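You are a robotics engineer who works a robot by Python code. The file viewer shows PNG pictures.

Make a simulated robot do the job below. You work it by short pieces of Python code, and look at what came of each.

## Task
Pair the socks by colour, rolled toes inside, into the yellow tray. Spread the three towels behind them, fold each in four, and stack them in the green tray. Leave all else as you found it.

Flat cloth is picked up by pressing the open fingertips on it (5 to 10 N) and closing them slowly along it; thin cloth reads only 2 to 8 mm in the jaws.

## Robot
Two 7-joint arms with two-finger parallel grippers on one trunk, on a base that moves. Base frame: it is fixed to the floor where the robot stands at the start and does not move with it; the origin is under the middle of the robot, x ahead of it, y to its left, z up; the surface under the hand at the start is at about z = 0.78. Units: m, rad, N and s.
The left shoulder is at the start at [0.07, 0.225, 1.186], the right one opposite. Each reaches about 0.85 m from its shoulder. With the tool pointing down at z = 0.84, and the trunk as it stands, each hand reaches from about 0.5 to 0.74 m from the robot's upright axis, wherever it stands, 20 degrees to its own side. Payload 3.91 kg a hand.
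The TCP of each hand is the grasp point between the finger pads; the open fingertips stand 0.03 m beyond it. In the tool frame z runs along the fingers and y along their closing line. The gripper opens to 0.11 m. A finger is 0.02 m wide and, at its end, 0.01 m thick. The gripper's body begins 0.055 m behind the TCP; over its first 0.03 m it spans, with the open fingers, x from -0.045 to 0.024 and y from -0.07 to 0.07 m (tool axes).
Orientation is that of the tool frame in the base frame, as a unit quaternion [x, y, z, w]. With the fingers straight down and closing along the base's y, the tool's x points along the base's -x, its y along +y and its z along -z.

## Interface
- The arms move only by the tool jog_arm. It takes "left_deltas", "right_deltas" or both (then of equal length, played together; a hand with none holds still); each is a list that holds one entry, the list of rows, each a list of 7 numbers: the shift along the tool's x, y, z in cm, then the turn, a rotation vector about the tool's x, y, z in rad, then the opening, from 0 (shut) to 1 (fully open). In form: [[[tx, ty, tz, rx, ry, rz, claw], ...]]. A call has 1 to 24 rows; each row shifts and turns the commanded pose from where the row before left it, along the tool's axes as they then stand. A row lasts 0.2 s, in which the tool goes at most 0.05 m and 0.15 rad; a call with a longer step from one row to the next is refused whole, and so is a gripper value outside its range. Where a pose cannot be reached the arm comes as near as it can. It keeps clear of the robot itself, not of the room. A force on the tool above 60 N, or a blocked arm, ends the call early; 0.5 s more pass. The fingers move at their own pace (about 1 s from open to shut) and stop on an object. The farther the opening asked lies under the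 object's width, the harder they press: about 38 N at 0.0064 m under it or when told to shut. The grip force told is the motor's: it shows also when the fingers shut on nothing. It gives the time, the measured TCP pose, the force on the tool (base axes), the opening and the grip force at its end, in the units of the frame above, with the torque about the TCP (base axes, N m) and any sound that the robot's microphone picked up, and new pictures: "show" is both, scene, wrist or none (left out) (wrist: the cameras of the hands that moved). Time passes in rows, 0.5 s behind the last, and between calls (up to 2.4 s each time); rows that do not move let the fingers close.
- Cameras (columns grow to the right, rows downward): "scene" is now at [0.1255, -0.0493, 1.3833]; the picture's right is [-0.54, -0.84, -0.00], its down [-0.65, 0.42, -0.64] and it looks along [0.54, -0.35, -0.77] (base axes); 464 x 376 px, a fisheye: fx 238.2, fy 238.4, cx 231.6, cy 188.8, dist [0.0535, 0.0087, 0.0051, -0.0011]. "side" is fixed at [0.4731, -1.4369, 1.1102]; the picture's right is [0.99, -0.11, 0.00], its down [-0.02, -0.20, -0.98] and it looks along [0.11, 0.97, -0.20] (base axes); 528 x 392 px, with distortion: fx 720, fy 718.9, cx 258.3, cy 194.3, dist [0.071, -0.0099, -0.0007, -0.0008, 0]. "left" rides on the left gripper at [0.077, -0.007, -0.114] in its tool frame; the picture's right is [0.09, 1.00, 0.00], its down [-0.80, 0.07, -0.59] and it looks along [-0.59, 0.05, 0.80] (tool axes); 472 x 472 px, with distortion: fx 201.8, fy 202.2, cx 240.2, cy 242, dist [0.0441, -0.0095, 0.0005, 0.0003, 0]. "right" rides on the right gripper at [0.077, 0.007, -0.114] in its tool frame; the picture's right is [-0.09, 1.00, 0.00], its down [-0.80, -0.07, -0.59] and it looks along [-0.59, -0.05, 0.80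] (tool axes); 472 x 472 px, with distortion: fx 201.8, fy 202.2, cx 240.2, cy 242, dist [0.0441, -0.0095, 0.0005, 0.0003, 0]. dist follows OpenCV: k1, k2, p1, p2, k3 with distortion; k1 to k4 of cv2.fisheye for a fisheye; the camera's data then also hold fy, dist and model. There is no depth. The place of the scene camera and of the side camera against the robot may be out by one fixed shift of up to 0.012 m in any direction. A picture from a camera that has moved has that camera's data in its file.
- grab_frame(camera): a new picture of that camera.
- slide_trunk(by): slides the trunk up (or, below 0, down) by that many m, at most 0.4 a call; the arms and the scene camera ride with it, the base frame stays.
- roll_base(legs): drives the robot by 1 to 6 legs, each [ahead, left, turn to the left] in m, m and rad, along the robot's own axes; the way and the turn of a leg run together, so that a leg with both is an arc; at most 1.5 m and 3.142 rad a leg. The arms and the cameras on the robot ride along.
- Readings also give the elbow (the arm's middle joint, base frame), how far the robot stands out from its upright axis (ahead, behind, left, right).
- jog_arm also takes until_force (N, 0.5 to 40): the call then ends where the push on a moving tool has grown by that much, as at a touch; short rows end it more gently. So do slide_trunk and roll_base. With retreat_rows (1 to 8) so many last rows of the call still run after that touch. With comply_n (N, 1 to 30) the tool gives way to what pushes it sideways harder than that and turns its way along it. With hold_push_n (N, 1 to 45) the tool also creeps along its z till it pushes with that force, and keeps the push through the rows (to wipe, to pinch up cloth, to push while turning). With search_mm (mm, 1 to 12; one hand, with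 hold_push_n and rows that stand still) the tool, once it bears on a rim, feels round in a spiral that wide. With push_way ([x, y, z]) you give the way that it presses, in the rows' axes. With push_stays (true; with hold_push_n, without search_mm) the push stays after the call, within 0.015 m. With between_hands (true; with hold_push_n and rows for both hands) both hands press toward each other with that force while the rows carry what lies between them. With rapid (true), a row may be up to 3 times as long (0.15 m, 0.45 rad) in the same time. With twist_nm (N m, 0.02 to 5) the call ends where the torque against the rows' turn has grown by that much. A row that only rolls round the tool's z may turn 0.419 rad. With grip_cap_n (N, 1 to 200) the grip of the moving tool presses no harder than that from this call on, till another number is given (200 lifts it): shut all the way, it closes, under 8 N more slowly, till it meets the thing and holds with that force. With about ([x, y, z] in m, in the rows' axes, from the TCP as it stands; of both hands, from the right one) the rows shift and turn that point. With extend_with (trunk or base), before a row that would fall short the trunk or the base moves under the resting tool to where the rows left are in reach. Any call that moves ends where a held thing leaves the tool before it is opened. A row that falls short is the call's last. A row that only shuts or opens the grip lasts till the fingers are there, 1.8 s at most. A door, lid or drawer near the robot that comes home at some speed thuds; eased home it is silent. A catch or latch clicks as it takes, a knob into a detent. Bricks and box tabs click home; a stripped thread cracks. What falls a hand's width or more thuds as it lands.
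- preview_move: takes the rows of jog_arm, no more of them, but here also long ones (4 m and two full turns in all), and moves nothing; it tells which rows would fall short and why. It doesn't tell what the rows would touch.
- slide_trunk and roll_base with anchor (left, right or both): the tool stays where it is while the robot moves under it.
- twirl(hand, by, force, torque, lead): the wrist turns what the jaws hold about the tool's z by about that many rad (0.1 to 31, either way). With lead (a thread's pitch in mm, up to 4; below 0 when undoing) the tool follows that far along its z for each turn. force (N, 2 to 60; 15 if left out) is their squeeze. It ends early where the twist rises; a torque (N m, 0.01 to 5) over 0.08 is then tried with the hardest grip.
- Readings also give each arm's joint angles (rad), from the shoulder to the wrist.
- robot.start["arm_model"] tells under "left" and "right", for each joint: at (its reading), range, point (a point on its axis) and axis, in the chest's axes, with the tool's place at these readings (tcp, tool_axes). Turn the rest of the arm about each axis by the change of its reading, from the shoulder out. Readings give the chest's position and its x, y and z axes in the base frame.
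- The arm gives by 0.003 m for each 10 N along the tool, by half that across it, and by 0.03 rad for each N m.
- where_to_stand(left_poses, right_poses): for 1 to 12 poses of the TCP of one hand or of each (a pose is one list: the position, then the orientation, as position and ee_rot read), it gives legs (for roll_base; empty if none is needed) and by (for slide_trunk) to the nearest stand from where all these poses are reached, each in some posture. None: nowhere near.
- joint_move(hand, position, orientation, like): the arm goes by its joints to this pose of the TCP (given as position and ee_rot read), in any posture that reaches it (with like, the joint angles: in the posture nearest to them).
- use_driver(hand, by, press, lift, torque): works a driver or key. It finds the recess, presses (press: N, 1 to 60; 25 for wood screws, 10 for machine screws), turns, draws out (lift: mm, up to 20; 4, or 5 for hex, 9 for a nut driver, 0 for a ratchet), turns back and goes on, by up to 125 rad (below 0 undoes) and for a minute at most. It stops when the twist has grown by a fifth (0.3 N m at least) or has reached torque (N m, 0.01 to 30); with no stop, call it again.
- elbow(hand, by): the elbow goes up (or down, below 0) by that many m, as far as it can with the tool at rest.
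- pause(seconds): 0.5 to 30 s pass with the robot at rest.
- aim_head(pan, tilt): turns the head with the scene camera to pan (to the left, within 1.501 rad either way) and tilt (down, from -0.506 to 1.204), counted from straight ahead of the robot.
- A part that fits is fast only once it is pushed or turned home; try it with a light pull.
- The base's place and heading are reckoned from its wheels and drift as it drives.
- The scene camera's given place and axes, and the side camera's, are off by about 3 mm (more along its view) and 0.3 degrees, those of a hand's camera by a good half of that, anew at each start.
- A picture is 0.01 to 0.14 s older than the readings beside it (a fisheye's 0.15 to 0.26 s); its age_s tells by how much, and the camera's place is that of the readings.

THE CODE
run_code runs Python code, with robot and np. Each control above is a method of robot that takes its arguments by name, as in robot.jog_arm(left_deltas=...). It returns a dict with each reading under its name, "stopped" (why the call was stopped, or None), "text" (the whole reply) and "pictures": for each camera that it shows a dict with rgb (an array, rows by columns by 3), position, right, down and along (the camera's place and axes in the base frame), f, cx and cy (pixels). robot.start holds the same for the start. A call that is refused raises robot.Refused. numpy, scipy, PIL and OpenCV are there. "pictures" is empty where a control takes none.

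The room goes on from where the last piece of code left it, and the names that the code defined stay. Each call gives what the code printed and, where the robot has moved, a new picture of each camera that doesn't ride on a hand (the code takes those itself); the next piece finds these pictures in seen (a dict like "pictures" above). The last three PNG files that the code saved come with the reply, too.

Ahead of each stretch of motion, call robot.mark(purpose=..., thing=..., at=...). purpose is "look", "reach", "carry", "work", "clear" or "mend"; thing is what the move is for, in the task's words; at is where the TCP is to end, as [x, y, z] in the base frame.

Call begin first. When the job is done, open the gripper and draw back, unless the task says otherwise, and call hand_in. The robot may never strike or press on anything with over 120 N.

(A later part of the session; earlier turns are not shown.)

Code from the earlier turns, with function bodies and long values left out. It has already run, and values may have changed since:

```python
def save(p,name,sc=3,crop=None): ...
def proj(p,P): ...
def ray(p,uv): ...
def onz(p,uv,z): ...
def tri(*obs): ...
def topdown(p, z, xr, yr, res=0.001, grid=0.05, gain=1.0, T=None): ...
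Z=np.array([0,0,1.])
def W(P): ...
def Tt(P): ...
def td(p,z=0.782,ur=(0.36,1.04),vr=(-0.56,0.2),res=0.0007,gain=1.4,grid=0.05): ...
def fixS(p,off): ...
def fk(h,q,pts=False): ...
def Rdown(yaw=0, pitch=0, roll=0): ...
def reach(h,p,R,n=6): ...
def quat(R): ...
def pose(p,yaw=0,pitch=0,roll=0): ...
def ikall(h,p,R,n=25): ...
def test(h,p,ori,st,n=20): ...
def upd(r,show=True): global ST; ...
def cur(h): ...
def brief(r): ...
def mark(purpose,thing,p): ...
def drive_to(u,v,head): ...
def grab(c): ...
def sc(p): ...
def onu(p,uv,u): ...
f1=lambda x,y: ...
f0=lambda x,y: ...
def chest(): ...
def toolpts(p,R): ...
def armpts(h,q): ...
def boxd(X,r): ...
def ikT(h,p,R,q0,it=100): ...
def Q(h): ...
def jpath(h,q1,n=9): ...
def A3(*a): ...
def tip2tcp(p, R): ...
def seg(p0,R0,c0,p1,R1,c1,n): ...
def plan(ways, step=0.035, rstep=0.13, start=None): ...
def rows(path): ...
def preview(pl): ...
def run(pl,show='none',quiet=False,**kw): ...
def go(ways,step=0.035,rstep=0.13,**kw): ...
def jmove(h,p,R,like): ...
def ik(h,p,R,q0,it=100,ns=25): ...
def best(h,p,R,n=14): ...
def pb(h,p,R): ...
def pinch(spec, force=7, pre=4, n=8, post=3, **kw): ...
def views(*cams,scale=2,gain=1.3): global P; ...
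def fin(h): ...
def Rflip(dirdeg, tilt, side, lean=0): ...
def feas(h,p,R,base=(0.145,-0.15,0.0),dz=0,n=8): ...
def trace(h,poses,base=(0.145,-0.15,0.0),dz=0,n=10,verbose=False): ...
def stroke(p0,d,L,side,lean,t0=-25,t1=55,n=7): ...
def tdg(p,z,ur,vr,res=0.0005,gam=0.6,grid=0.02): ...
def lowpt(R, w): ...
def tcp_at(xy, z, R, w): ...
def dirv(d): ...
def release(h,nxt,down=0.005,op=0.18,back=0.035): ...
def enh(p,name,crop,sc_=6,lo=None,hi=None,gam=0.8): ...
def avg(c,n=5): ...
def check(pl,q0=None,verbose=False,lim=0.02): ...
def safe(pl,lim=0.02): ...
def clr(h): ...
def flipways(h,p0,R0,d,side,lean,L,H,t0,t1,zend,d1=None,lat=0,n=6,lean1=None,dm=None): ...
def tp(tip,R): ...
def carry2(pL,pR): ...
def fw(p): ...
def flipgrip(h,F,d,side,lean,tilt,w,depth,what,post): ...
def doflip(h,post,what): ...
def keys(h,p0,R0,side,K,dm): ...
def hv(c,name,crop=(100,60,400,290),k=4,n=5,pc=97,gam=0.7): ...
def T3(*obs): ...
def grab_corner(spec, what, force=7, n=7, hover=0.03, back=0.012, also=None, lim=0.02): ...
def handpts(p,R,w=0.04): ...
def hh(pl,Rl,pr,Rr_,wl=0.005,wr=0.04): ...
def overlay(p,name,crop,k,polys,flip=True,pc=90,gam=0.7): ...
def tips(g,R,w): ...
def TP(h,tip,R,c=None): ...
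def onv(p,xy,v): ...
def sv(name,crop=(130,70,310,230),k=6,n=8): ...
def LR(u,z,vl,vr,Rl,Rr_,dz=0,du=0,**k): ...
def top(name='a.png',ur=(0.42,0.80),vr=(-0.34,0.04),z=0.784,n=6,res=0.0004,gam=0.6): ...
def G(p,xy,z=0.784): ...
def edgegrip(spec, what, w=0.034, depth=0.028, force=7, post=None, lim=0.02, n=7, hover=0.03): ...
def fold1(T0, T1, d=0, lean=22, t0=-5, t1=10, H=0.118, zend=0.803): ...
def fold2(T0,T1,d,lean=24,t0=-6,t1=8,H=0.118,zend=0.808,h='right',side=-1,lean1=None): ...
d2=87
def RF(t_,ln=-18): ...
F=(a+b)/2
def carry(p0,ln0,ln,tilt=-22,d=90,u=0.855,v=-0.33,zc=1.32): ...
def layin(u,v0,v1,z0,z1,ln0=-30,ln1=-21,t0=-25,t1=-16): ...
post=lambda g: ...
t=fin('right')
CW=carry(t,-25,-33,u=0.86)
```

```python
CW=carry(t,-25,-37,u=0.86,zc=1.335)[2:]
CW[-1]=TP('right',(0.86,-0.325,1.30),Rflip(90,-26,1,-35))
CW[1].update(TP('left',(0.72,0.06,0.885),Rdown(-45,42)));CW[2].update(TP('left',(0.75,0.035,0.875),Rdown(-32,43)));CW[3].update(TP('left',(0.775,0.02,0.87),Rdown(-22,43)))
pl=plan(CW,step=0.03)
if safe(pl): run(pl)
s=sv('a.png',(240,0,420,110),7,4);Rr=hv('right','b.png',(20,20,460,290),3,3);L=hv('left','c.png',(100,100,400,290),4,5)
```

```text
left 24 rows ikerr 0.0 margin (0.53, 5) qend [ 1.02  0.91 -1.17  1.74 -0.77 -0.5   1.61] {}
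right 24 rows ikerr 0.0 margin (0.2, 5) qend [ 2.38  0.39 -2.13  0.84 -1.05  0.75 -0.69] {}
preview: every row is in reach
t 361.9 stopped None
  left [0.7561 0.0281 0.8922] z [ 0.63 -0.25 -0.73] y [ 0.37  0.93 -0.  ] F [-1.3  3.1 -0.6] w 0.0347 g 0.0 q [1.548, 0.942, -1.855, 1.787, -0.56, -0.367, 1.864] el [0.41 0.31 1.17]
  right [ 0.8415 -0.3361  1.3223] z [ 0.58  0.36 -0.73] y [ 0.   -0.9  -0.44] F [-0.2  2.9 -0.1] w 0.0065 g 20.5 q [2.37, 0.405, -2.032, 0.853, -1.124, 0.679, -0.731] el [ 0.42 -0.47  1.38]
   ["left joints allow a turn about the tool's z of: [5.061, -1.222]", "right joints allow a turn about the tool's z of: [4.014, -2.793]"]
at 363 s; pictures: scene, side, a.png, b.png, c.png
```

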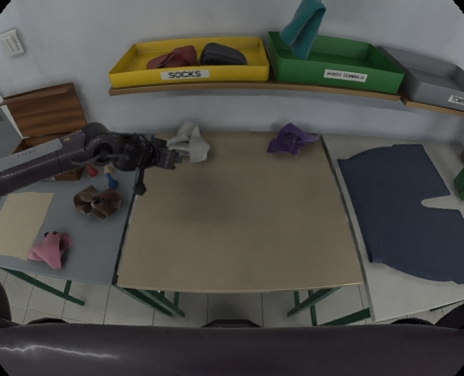

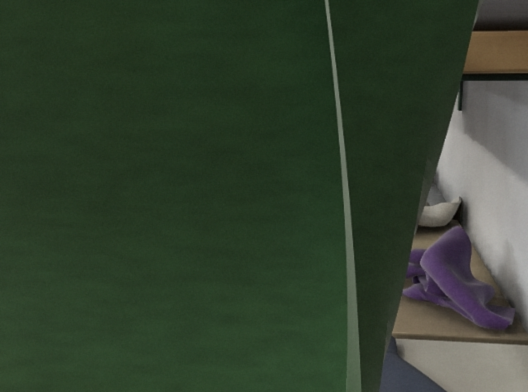

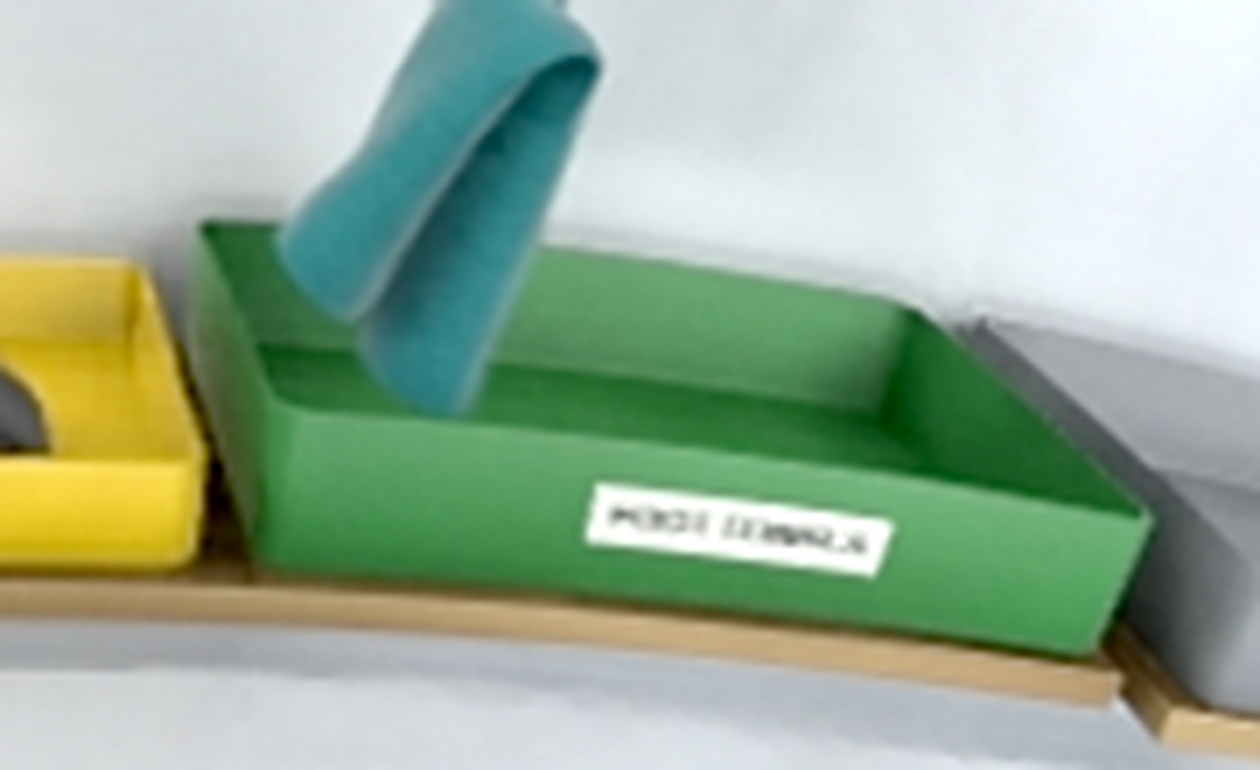

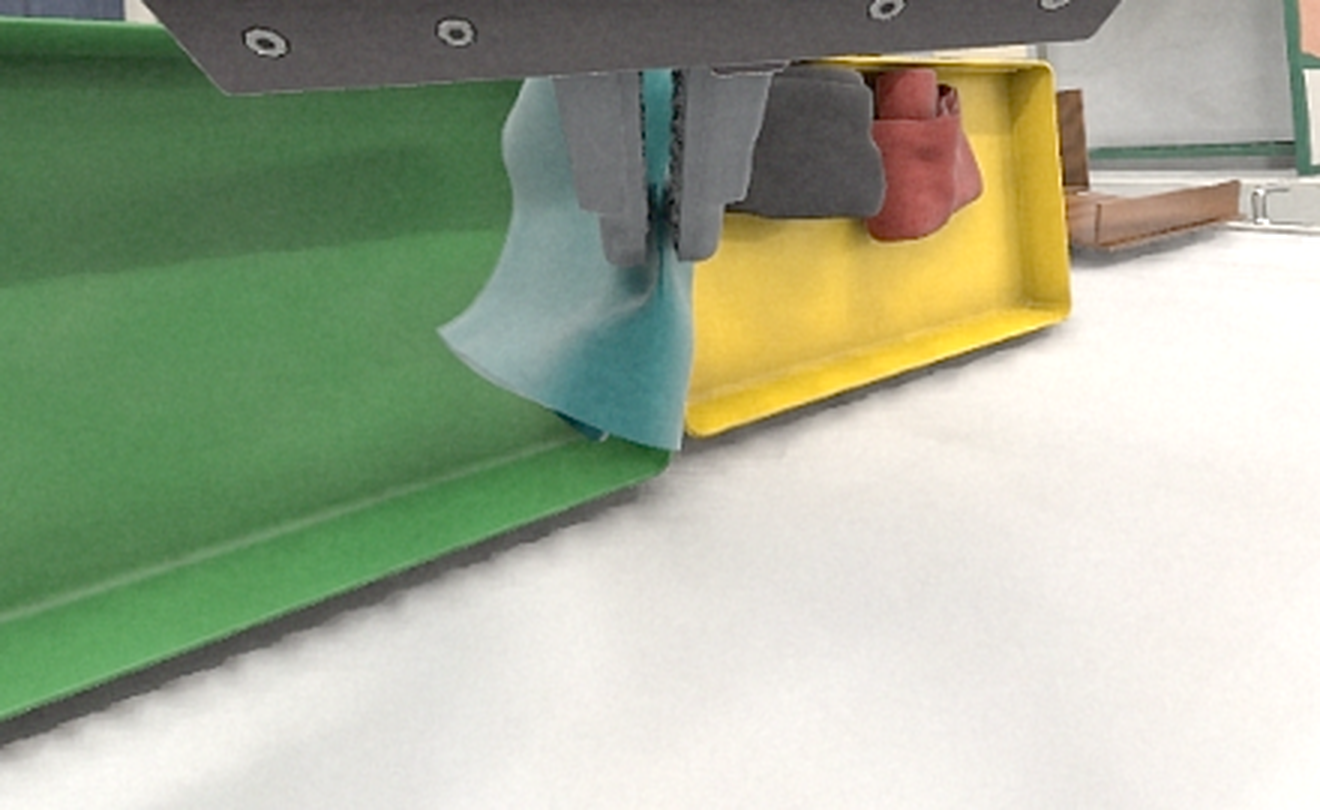

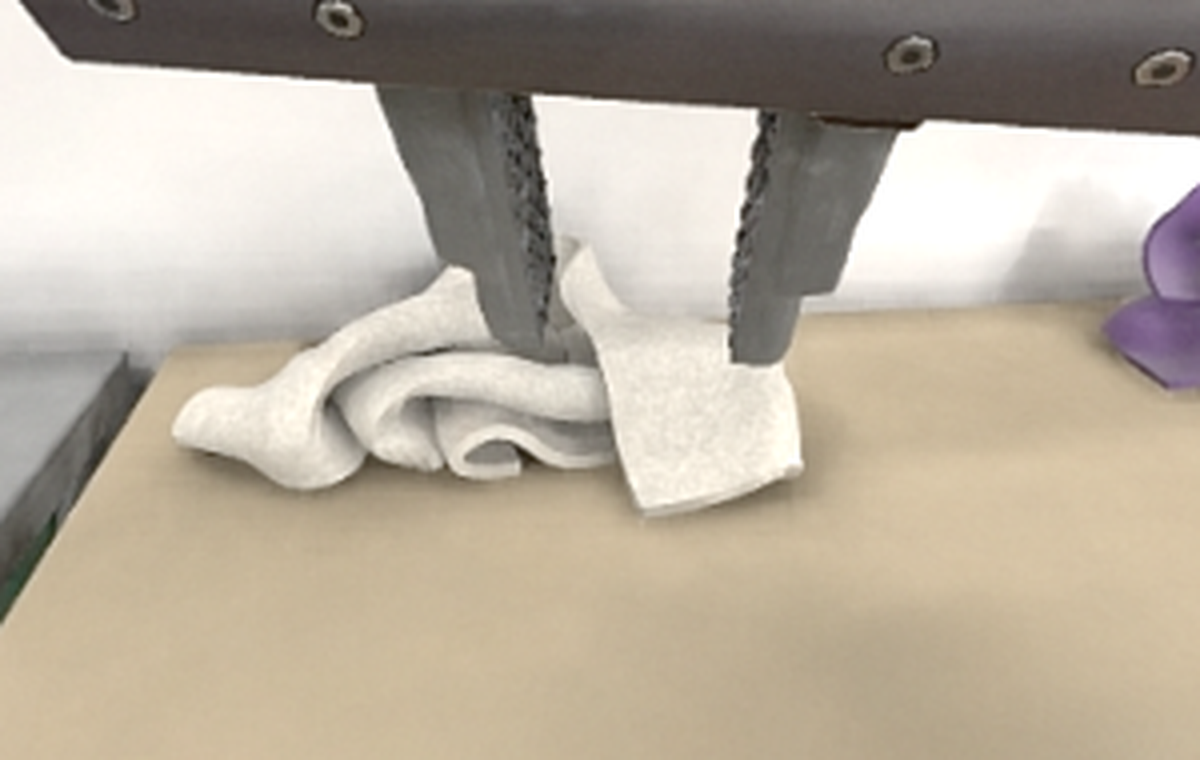

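```python
def toolpts(p,R):
    L_=[(x,y,z,0.0) for x in(-0.027,0.026) for y in(-0.07,0,0.07) for z in(-0.055,-0.085,-0.11)]+[(-0.046,y,z,0) for y in(-0.026,0.026) for z in(-0.055,-0.085,-0.11)]+[(0.077,0,-0.114,0.028),(0,0,-0.135,0.045),(0,0,-0.19,0.052)]
    L_=np.array(L_);return p+L_[:,:3]@R.T,L_[:,3]
def layin(u,K):
    return [{**TP('right',(u,v,z),Rflip(90,t_,1,ln)),'n':n} for v,z,t_,ln,n in K]
K=[(-0.325,1.268,-30,-30,3),(-0.345,1.252,-32,-28,2),(-0.385,1.228,-32,-26,3),(-0.425,1.19,-28,-25,3),(-0.452,1.16,-20,-24,3),(-0.458,1.148,-15,-24,2)]
pl=plan(layin(0.852,K),step=0.025)
if safe(pl,lim=0.012):
    run(pl)
    s=sv('a.png',(240,0,420,110),7,4);Rr=hv('right','b.png',(20,20,460,290),3,3)
```

```text
right 16 rows ikerr 0.0 margin (0.3, 5) qend [ 2.21  0.52 -2.25  0.81 -1.17  0.75 -1.09] {'gfront': 0.015, 'gright': 0.018}
preview: every row is in reach
t 367.3 stopped None
  left [0.7562 0.0276 0.8922] z [ 0.63 -0.25 -0.73] y [ 0.37  0.93 -0.  ] F [-2.   2.9 -1.6] w 0.0347 g 0.1 q [1.55, 0.942, -1.854, 1.787, -0.562, -0.367, 1.866] el [0.41 0.31 1.17]
  right [ 0.8395 -0.4648  1.1741] z [ 0.4   0.24 -0.88] y [ 0.   -0.97 -0.26] F [-0.2  1.   1.1] w 0.0062 g 19.4 q [2.225, 0.518, -2.239, 0.826, -1.178, 0.745, -1.089] el [ 0.44 -0.51  1.34]
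   ["right joints allow a turn about the tool's z of: [4.363, -2.094]"]
at 367 s; pictures: scene, side, a.png, b.png
```

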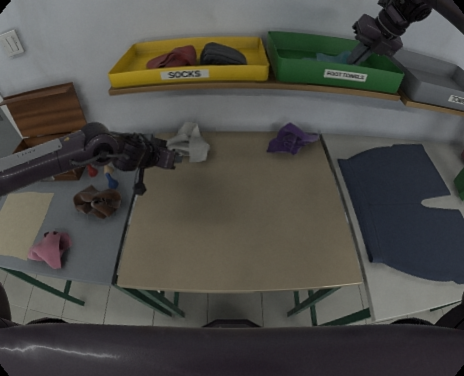

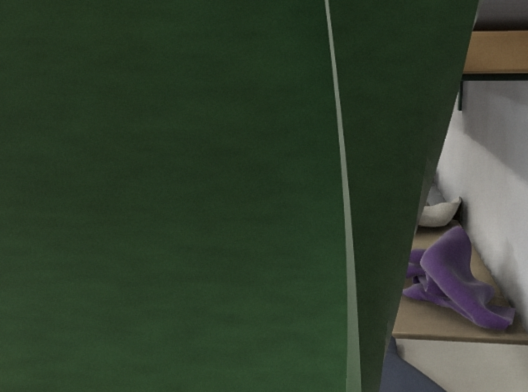

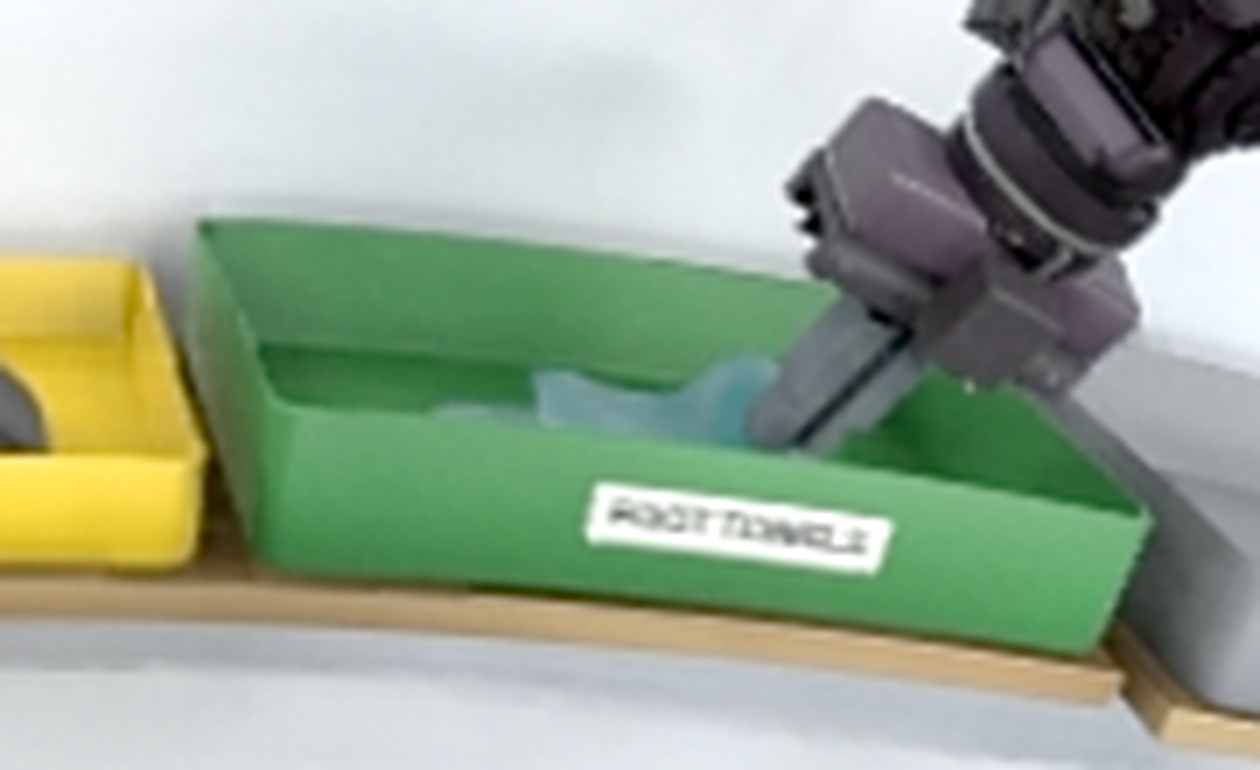

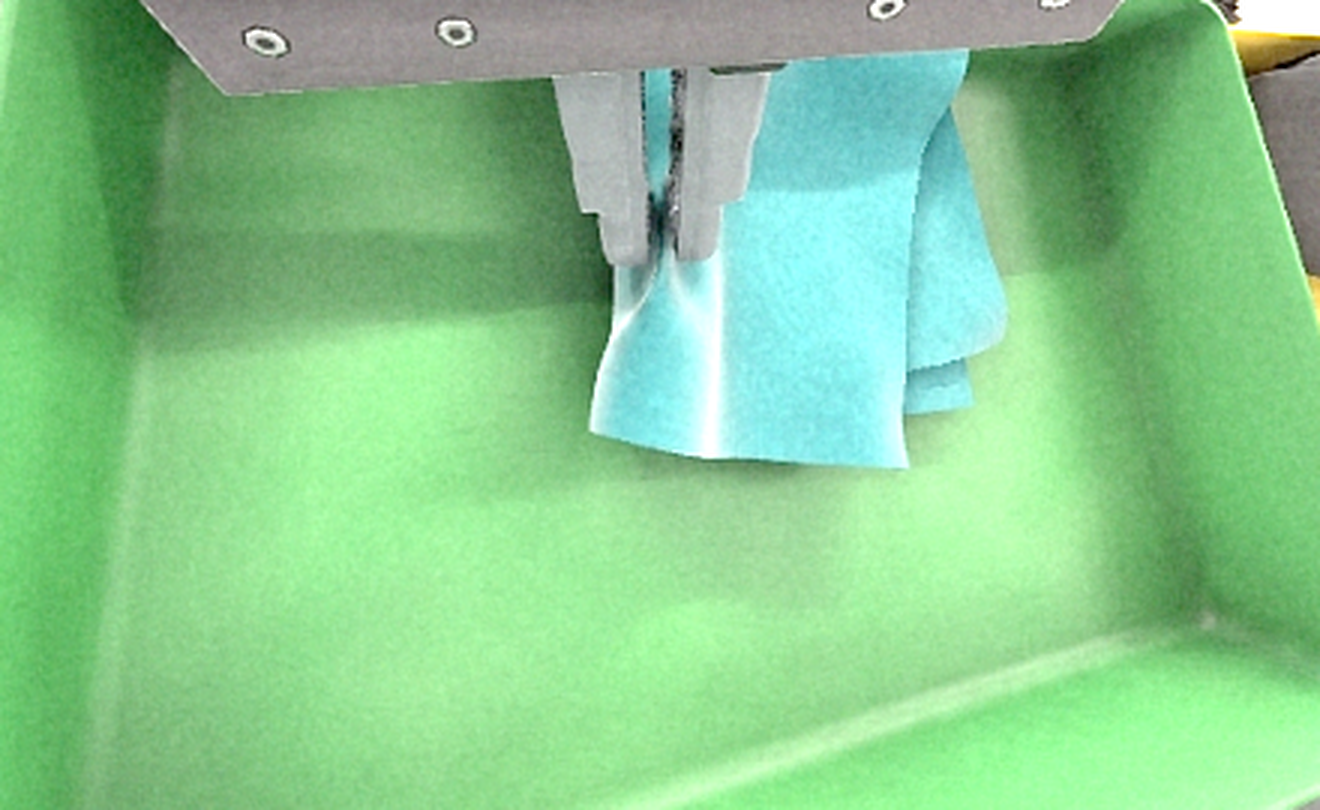

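```python
print(G(Rr,(905,467),1.155),G(Rr,(1005,338),1.145),G(Rr,(970,405),1.135),G(Rr,(590,430),1.16))
t=fin('right');R=cur('right')[1];w=0.035/0.11
ways=[{**TP('right',t+A3(0,-0.008,0),Rflip(90,-10,1,-24),w),'n':3},{'right':(None,None,None),'n':1},{**TP('right',t+A3(-0.005,-0.008,0.04),Rflip(90,-10,1,-26),w),'n':2},{**TP('right',(0.83,-0.43,1.25),Rflip(90,-12,1,-32),0.5),'n':3}]
pl=plan(ways,step=0.025);mark('clear','teal towel, folded',ways[-1]['right'][0])
if safe(pl,lim=0.012):
    run(pl)
    s=sv('a.png',(240,0,420,110),7,4);Rr=hv('right','b.png',(100,80,380,290),4,5,pc=99,gam=1)
```

```text
[ 0.9157 -0.3987  1.155 ] [ 0.8892 -0.3479  1.145 ] [ 0.909  -0.3567  1.135 ] [ 0.8948 -0.4817  1.16  ]
right 9 rows ikerr 0.0 margin (0.25, 5) qend [ 2.44  0.53 -2.23  0.98 -1.2   0.65 -0.97] {'gfront': 0.015, 'gright': 0.018}
preview: every row is in reach
t 369.7 stopped None
  left [0.7566 0.0276 0.8918] z [ 0.63 -0.25 -0.73] y [ 0.37  0.93 -0.  ] F [-1.9  2.3 -0.3] w 0.0347 g 0.0 q [1.548, 0.941, -1.854, 1.785, -0.562, -0.367, 1.866] el [0.41 0.31 1.17]
  right [ 0.8144 -0.4349  1.2743] z [ 0.53  0.17 -0.83] y [-0.01 -0.98 -0.21] F [-0.5  0.6 -0.4] w 0.0552 g 0.0 q [2.424, 0.538, -2.154, 0.976, -1.255, 0.599, -0.993] el [ 0.4  -0.51  1.38]
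   ["right joints allow a turn about the tool's z of: [4.014, -2.269]"]
at 370 s; pictures: scene, side, a.png, b.png
```

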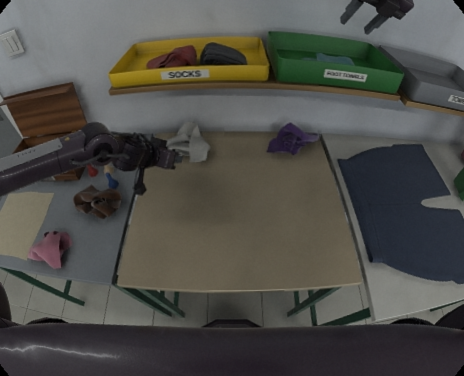

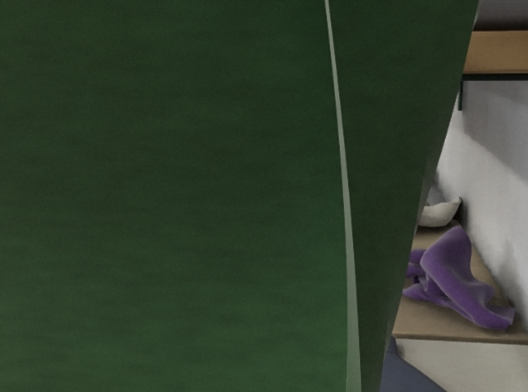

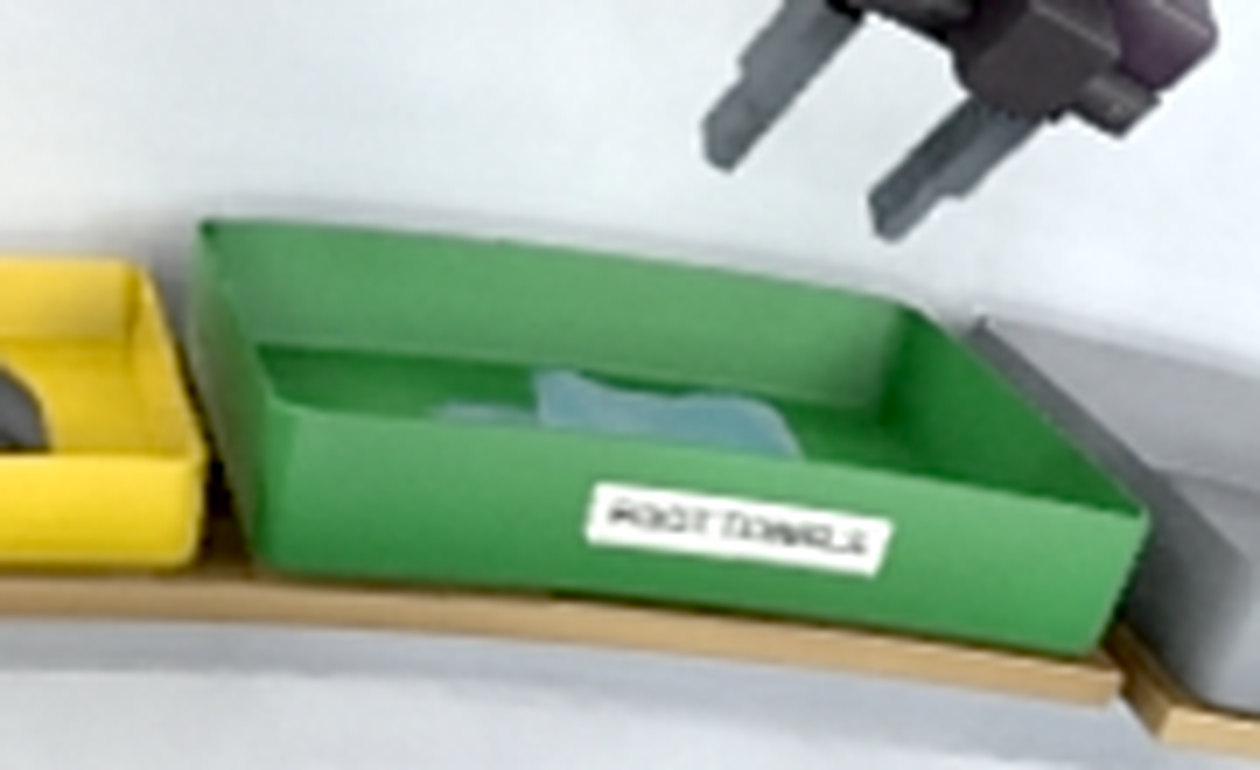

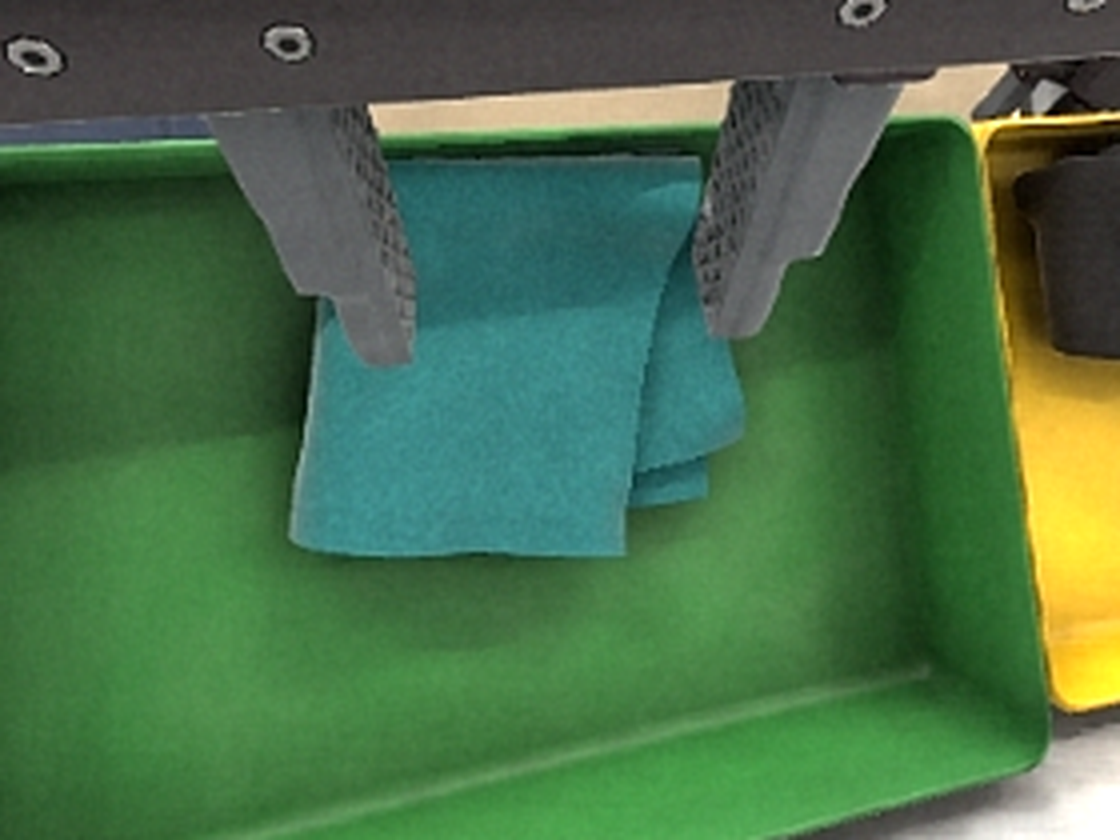

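```python
print('top corner',T3((s,(533,372)),(Rr,(626,554))))
print('inner corner',T3((s,(432,412)),(Rr,(745,435))))
print('third',G(Rr,(706,496),1.134))
Rr=hv('right','b.png',(160,130,330,260),7,12,pc=99.5,gam=1)
tdg(Rr,1.145,(0.74,0.97),(-0.54,-0.28),0.00025,0.7).save('a.png')
```

```text
top corner (array([ 0.92  , -0.3867,  1.143 ]), array([0.0001, 0.0001]))
inner corner (array([ 0.8888, -0.3374,  1.1352]), array([0.0017, 0.0017]))
third [ 0.9089 -0.3524  1.134 ]
at 370 s; pictures: b.png, a.png
```

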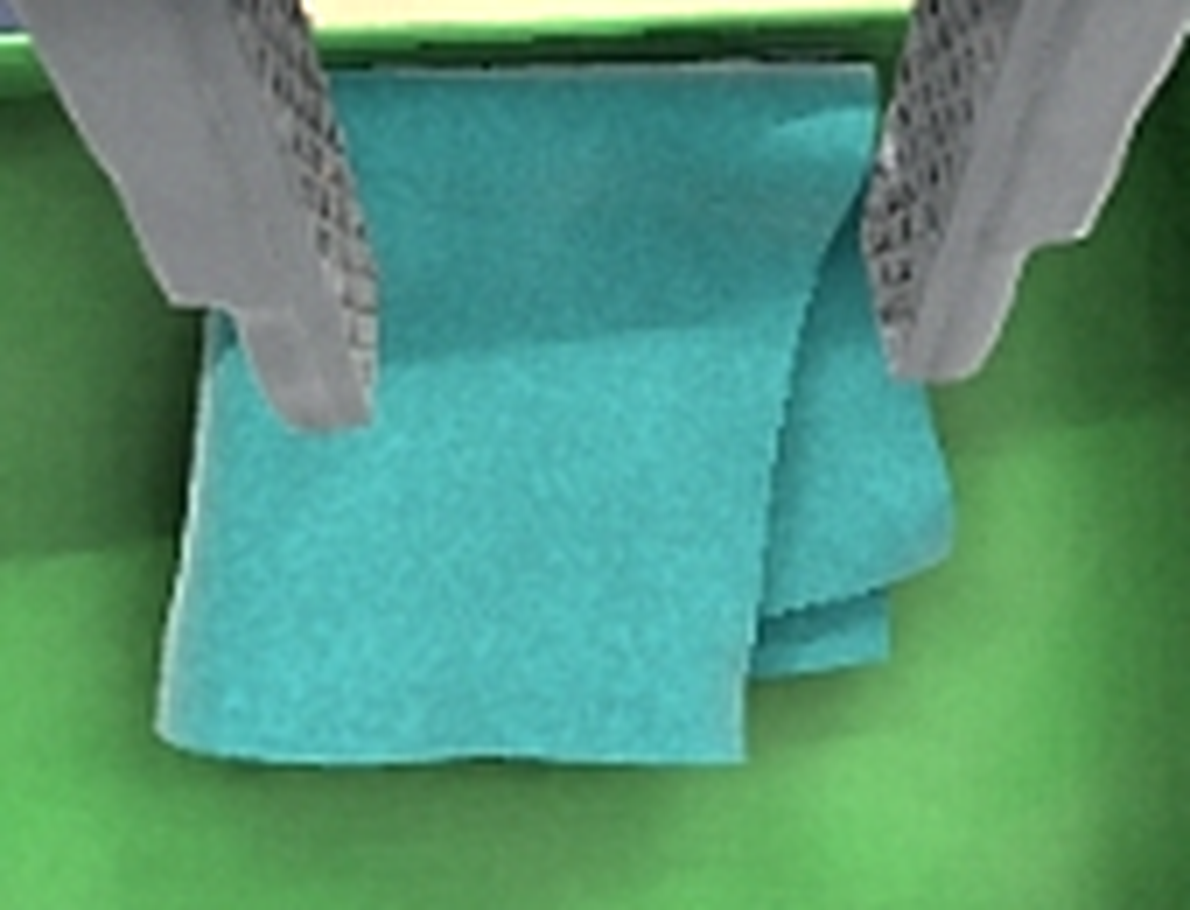

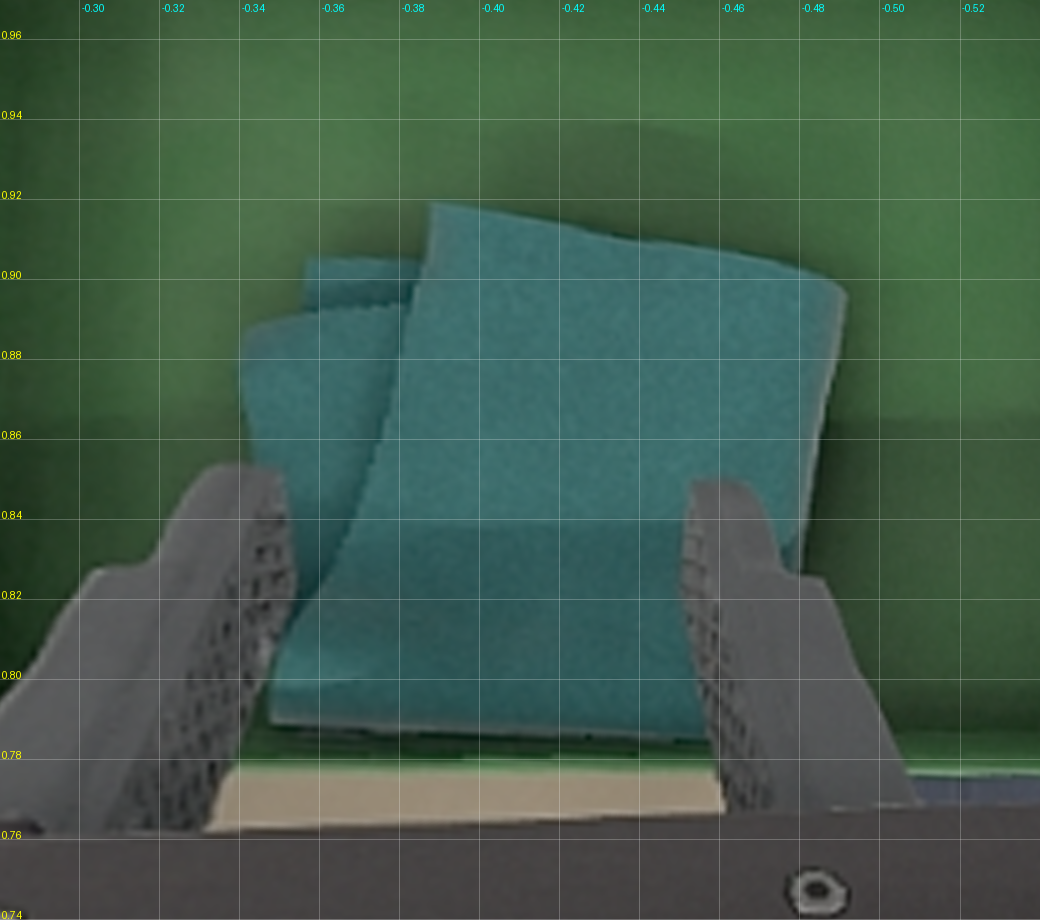

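```python
w=0.028;R=Rflip(82,-2,1,-34);g=tcp_at((0.911,-0.398),1.133,R,w)
ways=[{'right':(g+A3(-0.02,-0.004,0.06),R,w/0.11)},{'right':(g+A3(-0.003,0,0.024),R,None),'n':2}]
pl=plan(ways+[{'right':(g,R,None)}],step=0.03);mark('mend','teal towel, top corner',g)
if safe(pl,lim=0.012):
    go(ways,step=0.03)
    Rr=hv('right','b.png',(160,110,330,260),7,8,pc=99.5,gam=1)
    overlay(Rr,'a.png',(160,110,330,260),7,tips(g,R,w),pc=99.5,gam=1)
    tdg(Rr,1.14,(0.84,0.97),(-0.46,-0.31),0.00015,0.7,0.01).save('b.png')
```

```text
right 7 rows ikerr 0.0 margin (0.27, 5) qend [ 2.09  0.29 -2.13  0.72 -1.14  0.34 -0.91] {}
preview: every row is in reach
t 371.5 stopped None
  left [0.756  0.0283 0.8921] z [ 0.63 -0.25 -0.73] y [ 0.37  0.93 -0.  ] F [-1.7  2.4  0.2] w 0.0347 g 0.0 q [1.55, 0.942, -1.854, 1.789, -0.562, -0.368, 1.866] el [0.41 0.31 1.17]
  right [ 0.8996 -0.3963  1.1889] z [ 0.56 -0.05 -0.83] y [-0.14 -0.99 -0.04] F [-2.   0.6 -0.3] w 0.0276 g 0.0 q [2.171, 0.26, -2.225, 0.73, -1.126, 0.433, -0.867] el [ 0.46 -0.43  1.34]
   ["right joints allow a turn about the tool's z of: [4.363, -2.269]"]
at 372 s; pictures: scene, side, a.png, b.png
```

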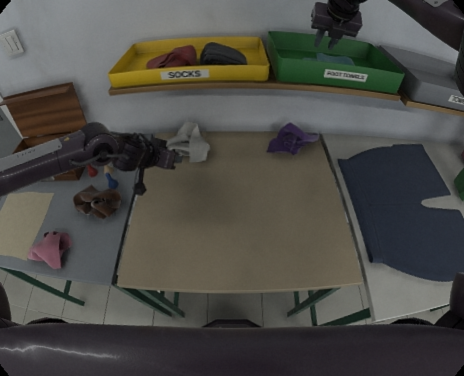

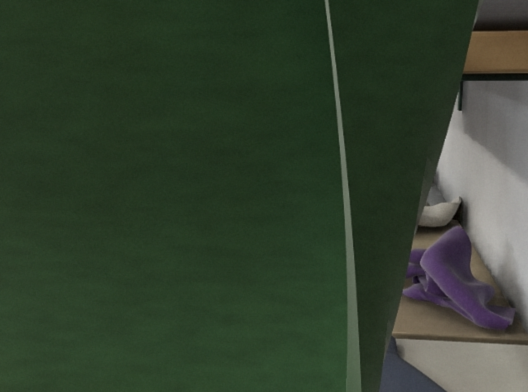

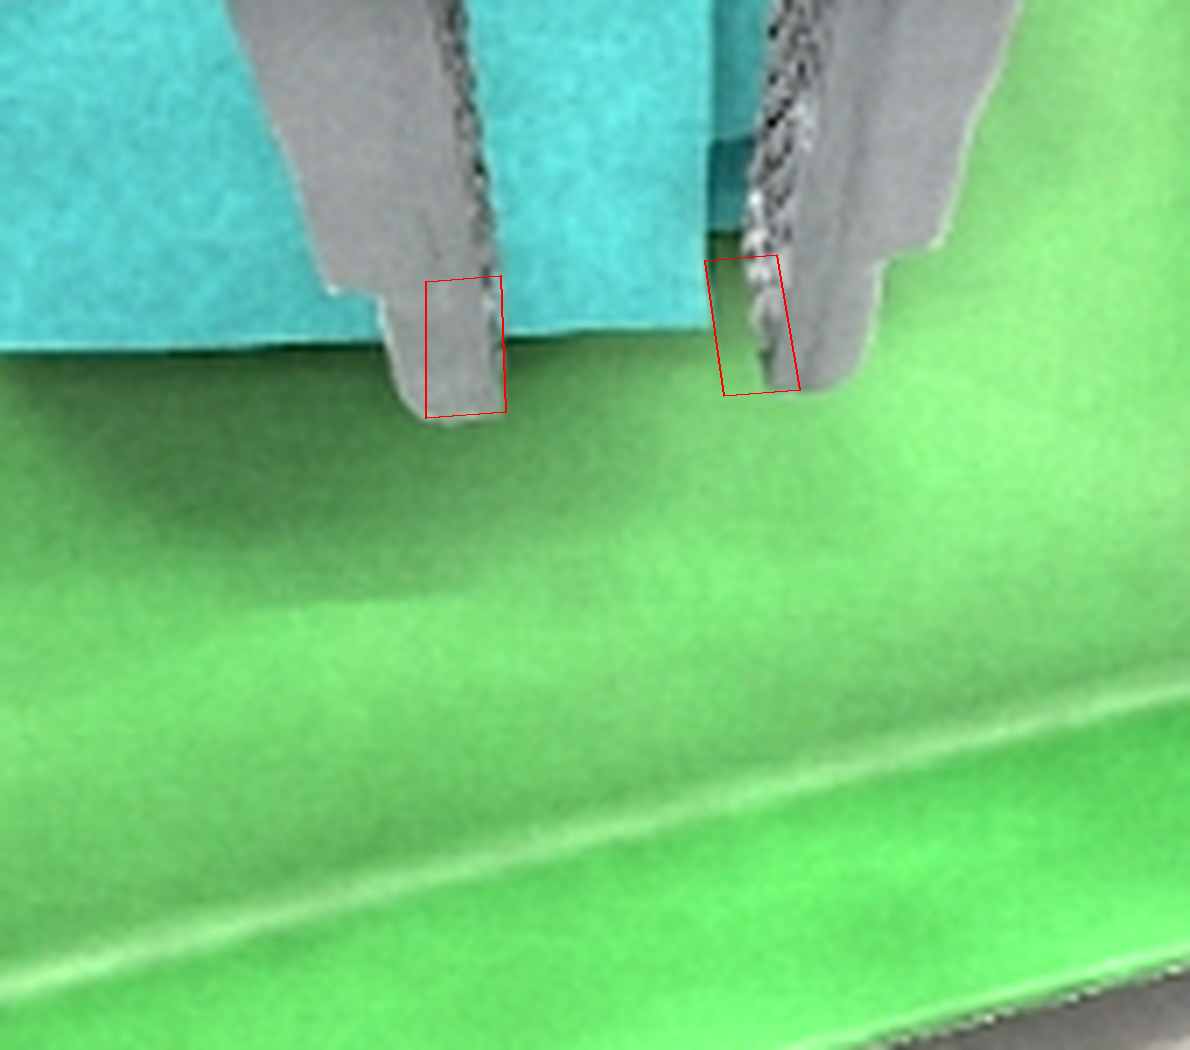

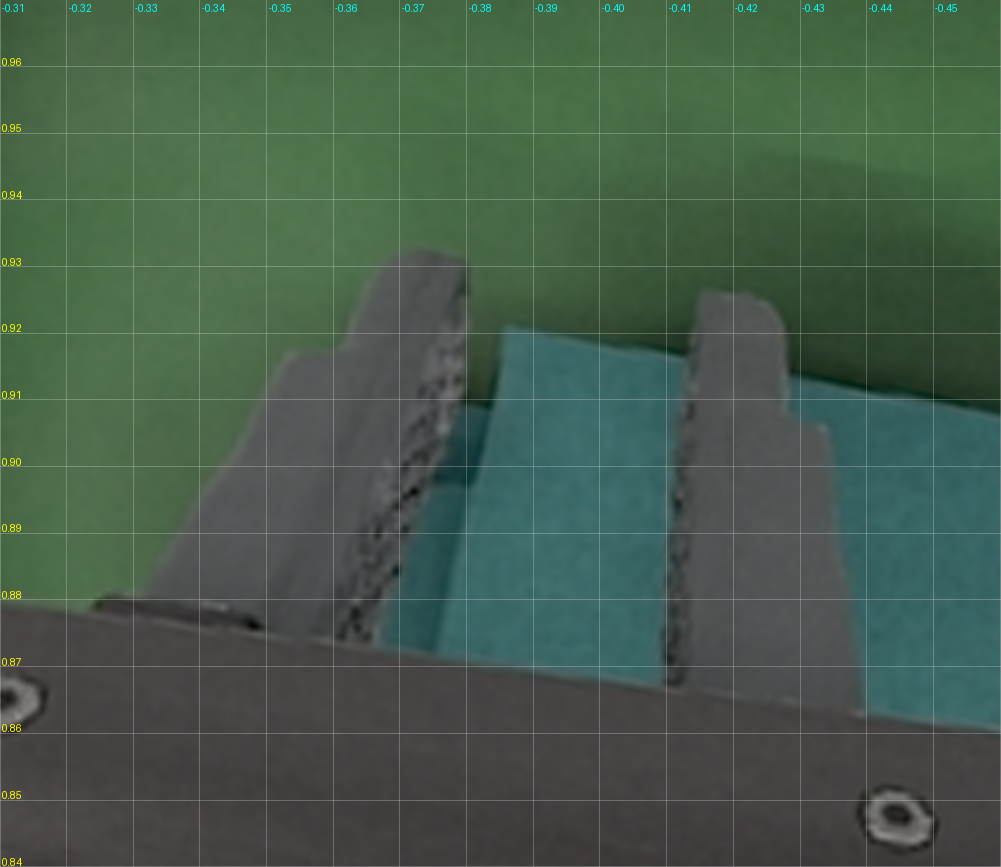

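```python
g2=g+A3(-0.0015,0.0015,0)
go([{'right':(g2+Z*0.012,R,None),'n':1},{'right':(g2+Z*0.003,R,None),'n':2}],quiet=True)
pinch({'right':dirv(82)*0.006},force=6,pre=3,n=7)
Rr=hv('right','b.png',(160,110,330,260),7,4,pc=99.5,gam=1)
```

```text
t 376.5 stopped None
  left [0.7559 0.0279 0.8922] z [ 0.63 -0.25 -0.73] y [ 0.37  0.93 -0.  ] F [-2.1  2.2  0. ] w 0.0347 g 0.0 q [1.548, 0.941, -1.854, 1.787, -0.56, -0.367, 1.866] el [0.41 0.31 1.17]
  right [ 0.9009 -0.3907  1.155 ] z [ 0.56 -0.05 -0.83] y [-0.14 -0.99 -0.03] F [ 0.1 -0.3  5.7] w 0.0034 g 29.7 q [2.133, 0.3, -2.192, 0.819, -1.087, 0.346, -0.815] el [ 0.47 -0.45  1.33]
   ["right joints allow a turn about the tool's z of: [4.363, -2.443]"]
at 377 s; pictures: scene, side, b.png
```

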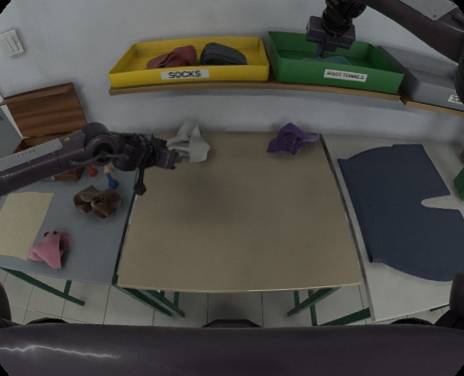

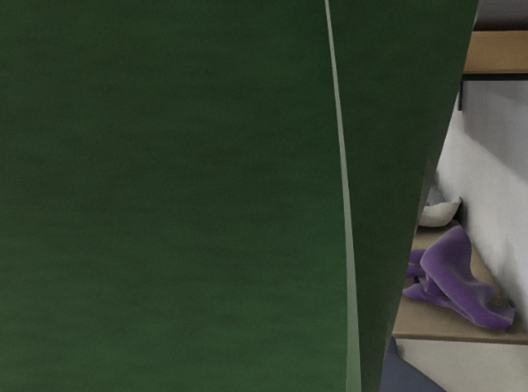

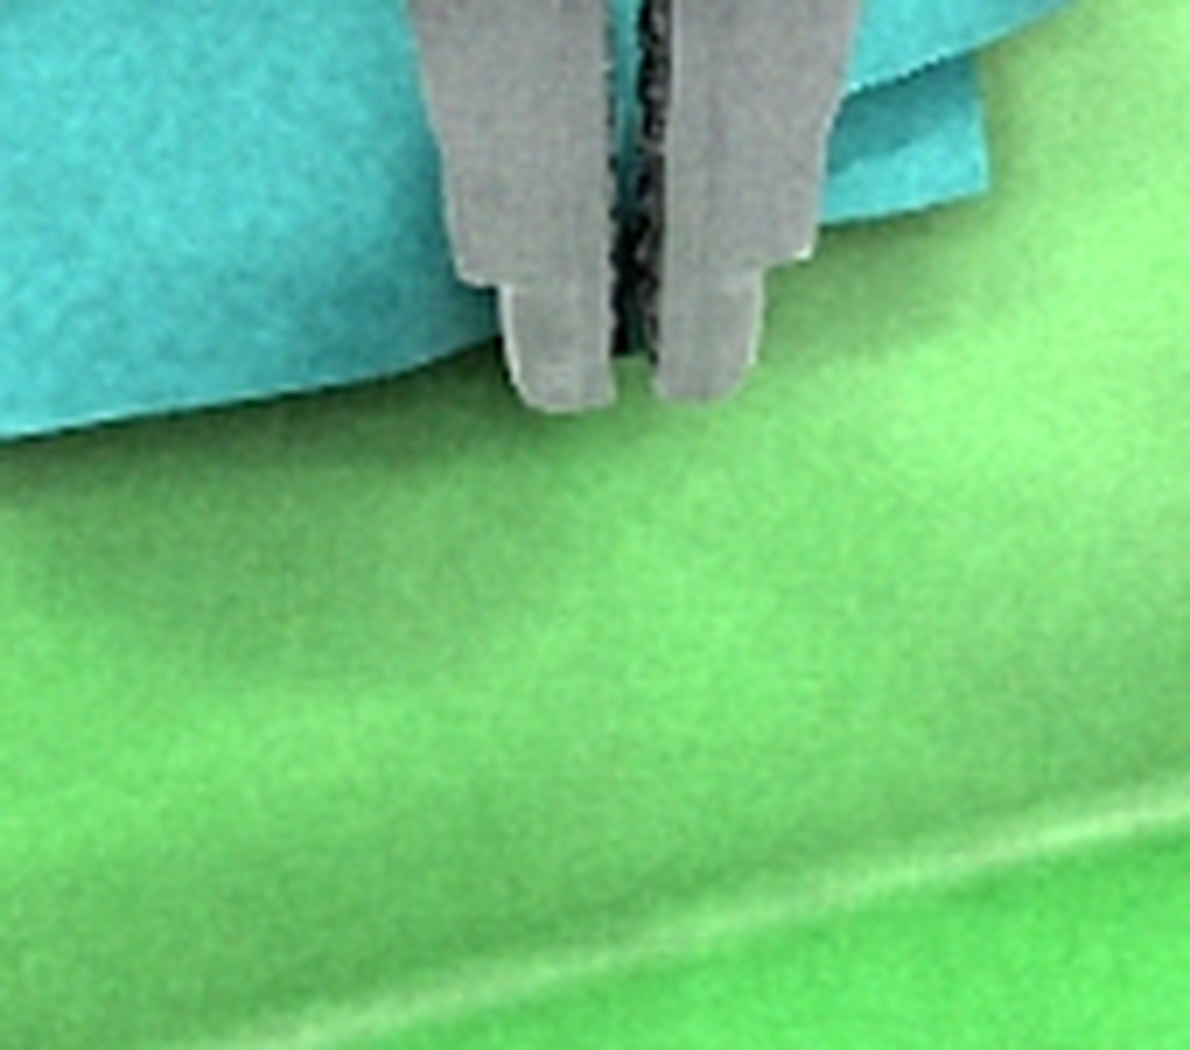

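```python
p,R=cur('right');print(fin('right'))
ways=[{'right':(p+A3(-0.002,0.003,0.022),R,None),'n':2},{'right':(p+A3(-0.016,0.028,0.03),R,None),'n':3},{'right':(p+A3(-0.018,0.029,0.018),R,None),'n':2}]
mark('mend','teal towel, top corner',ways[-1]['right'][0]);go(ways)
Rr=hv('right','b.png',(130,110,360,290),5,4,pc=99.5,gam=1);s=sv('a.png',(270,10,400,90),9,6)
```

```text
[ 0.91774208 -0.39226622  1.13021028]
t 379.1 stopped None
  left [0.7562 0.028  0.892 ] z [ 0.63 -0.25 -0.73] y [ 0.37  0.93 -0.  ] F [-2.3  1.8 -0.3] w 0.0347 g 0.0 q [1.55, 0.942, -1.854, 1.789, -0.562, -0.368, 1.866] el [0.41 0.31 1.17]
  right [ 0.8841 -0.3625  1.17  ] z [ 0.56 -0.05 -0.83] y [-0.14 -0.99 -0.03] F [-0.8  0.5  0.7] w 0.0034 g 29.2 q [2.18, 0.298, -2.149, 0.904, -1.14, 0.314, -0.761] el [ 0.46 -0.44  1.34]
   ["right joints allow a turn about the tool's z of: [4.014, -2.443]"]
at 379 s; pictures: scene, side, b.png, a.png
```

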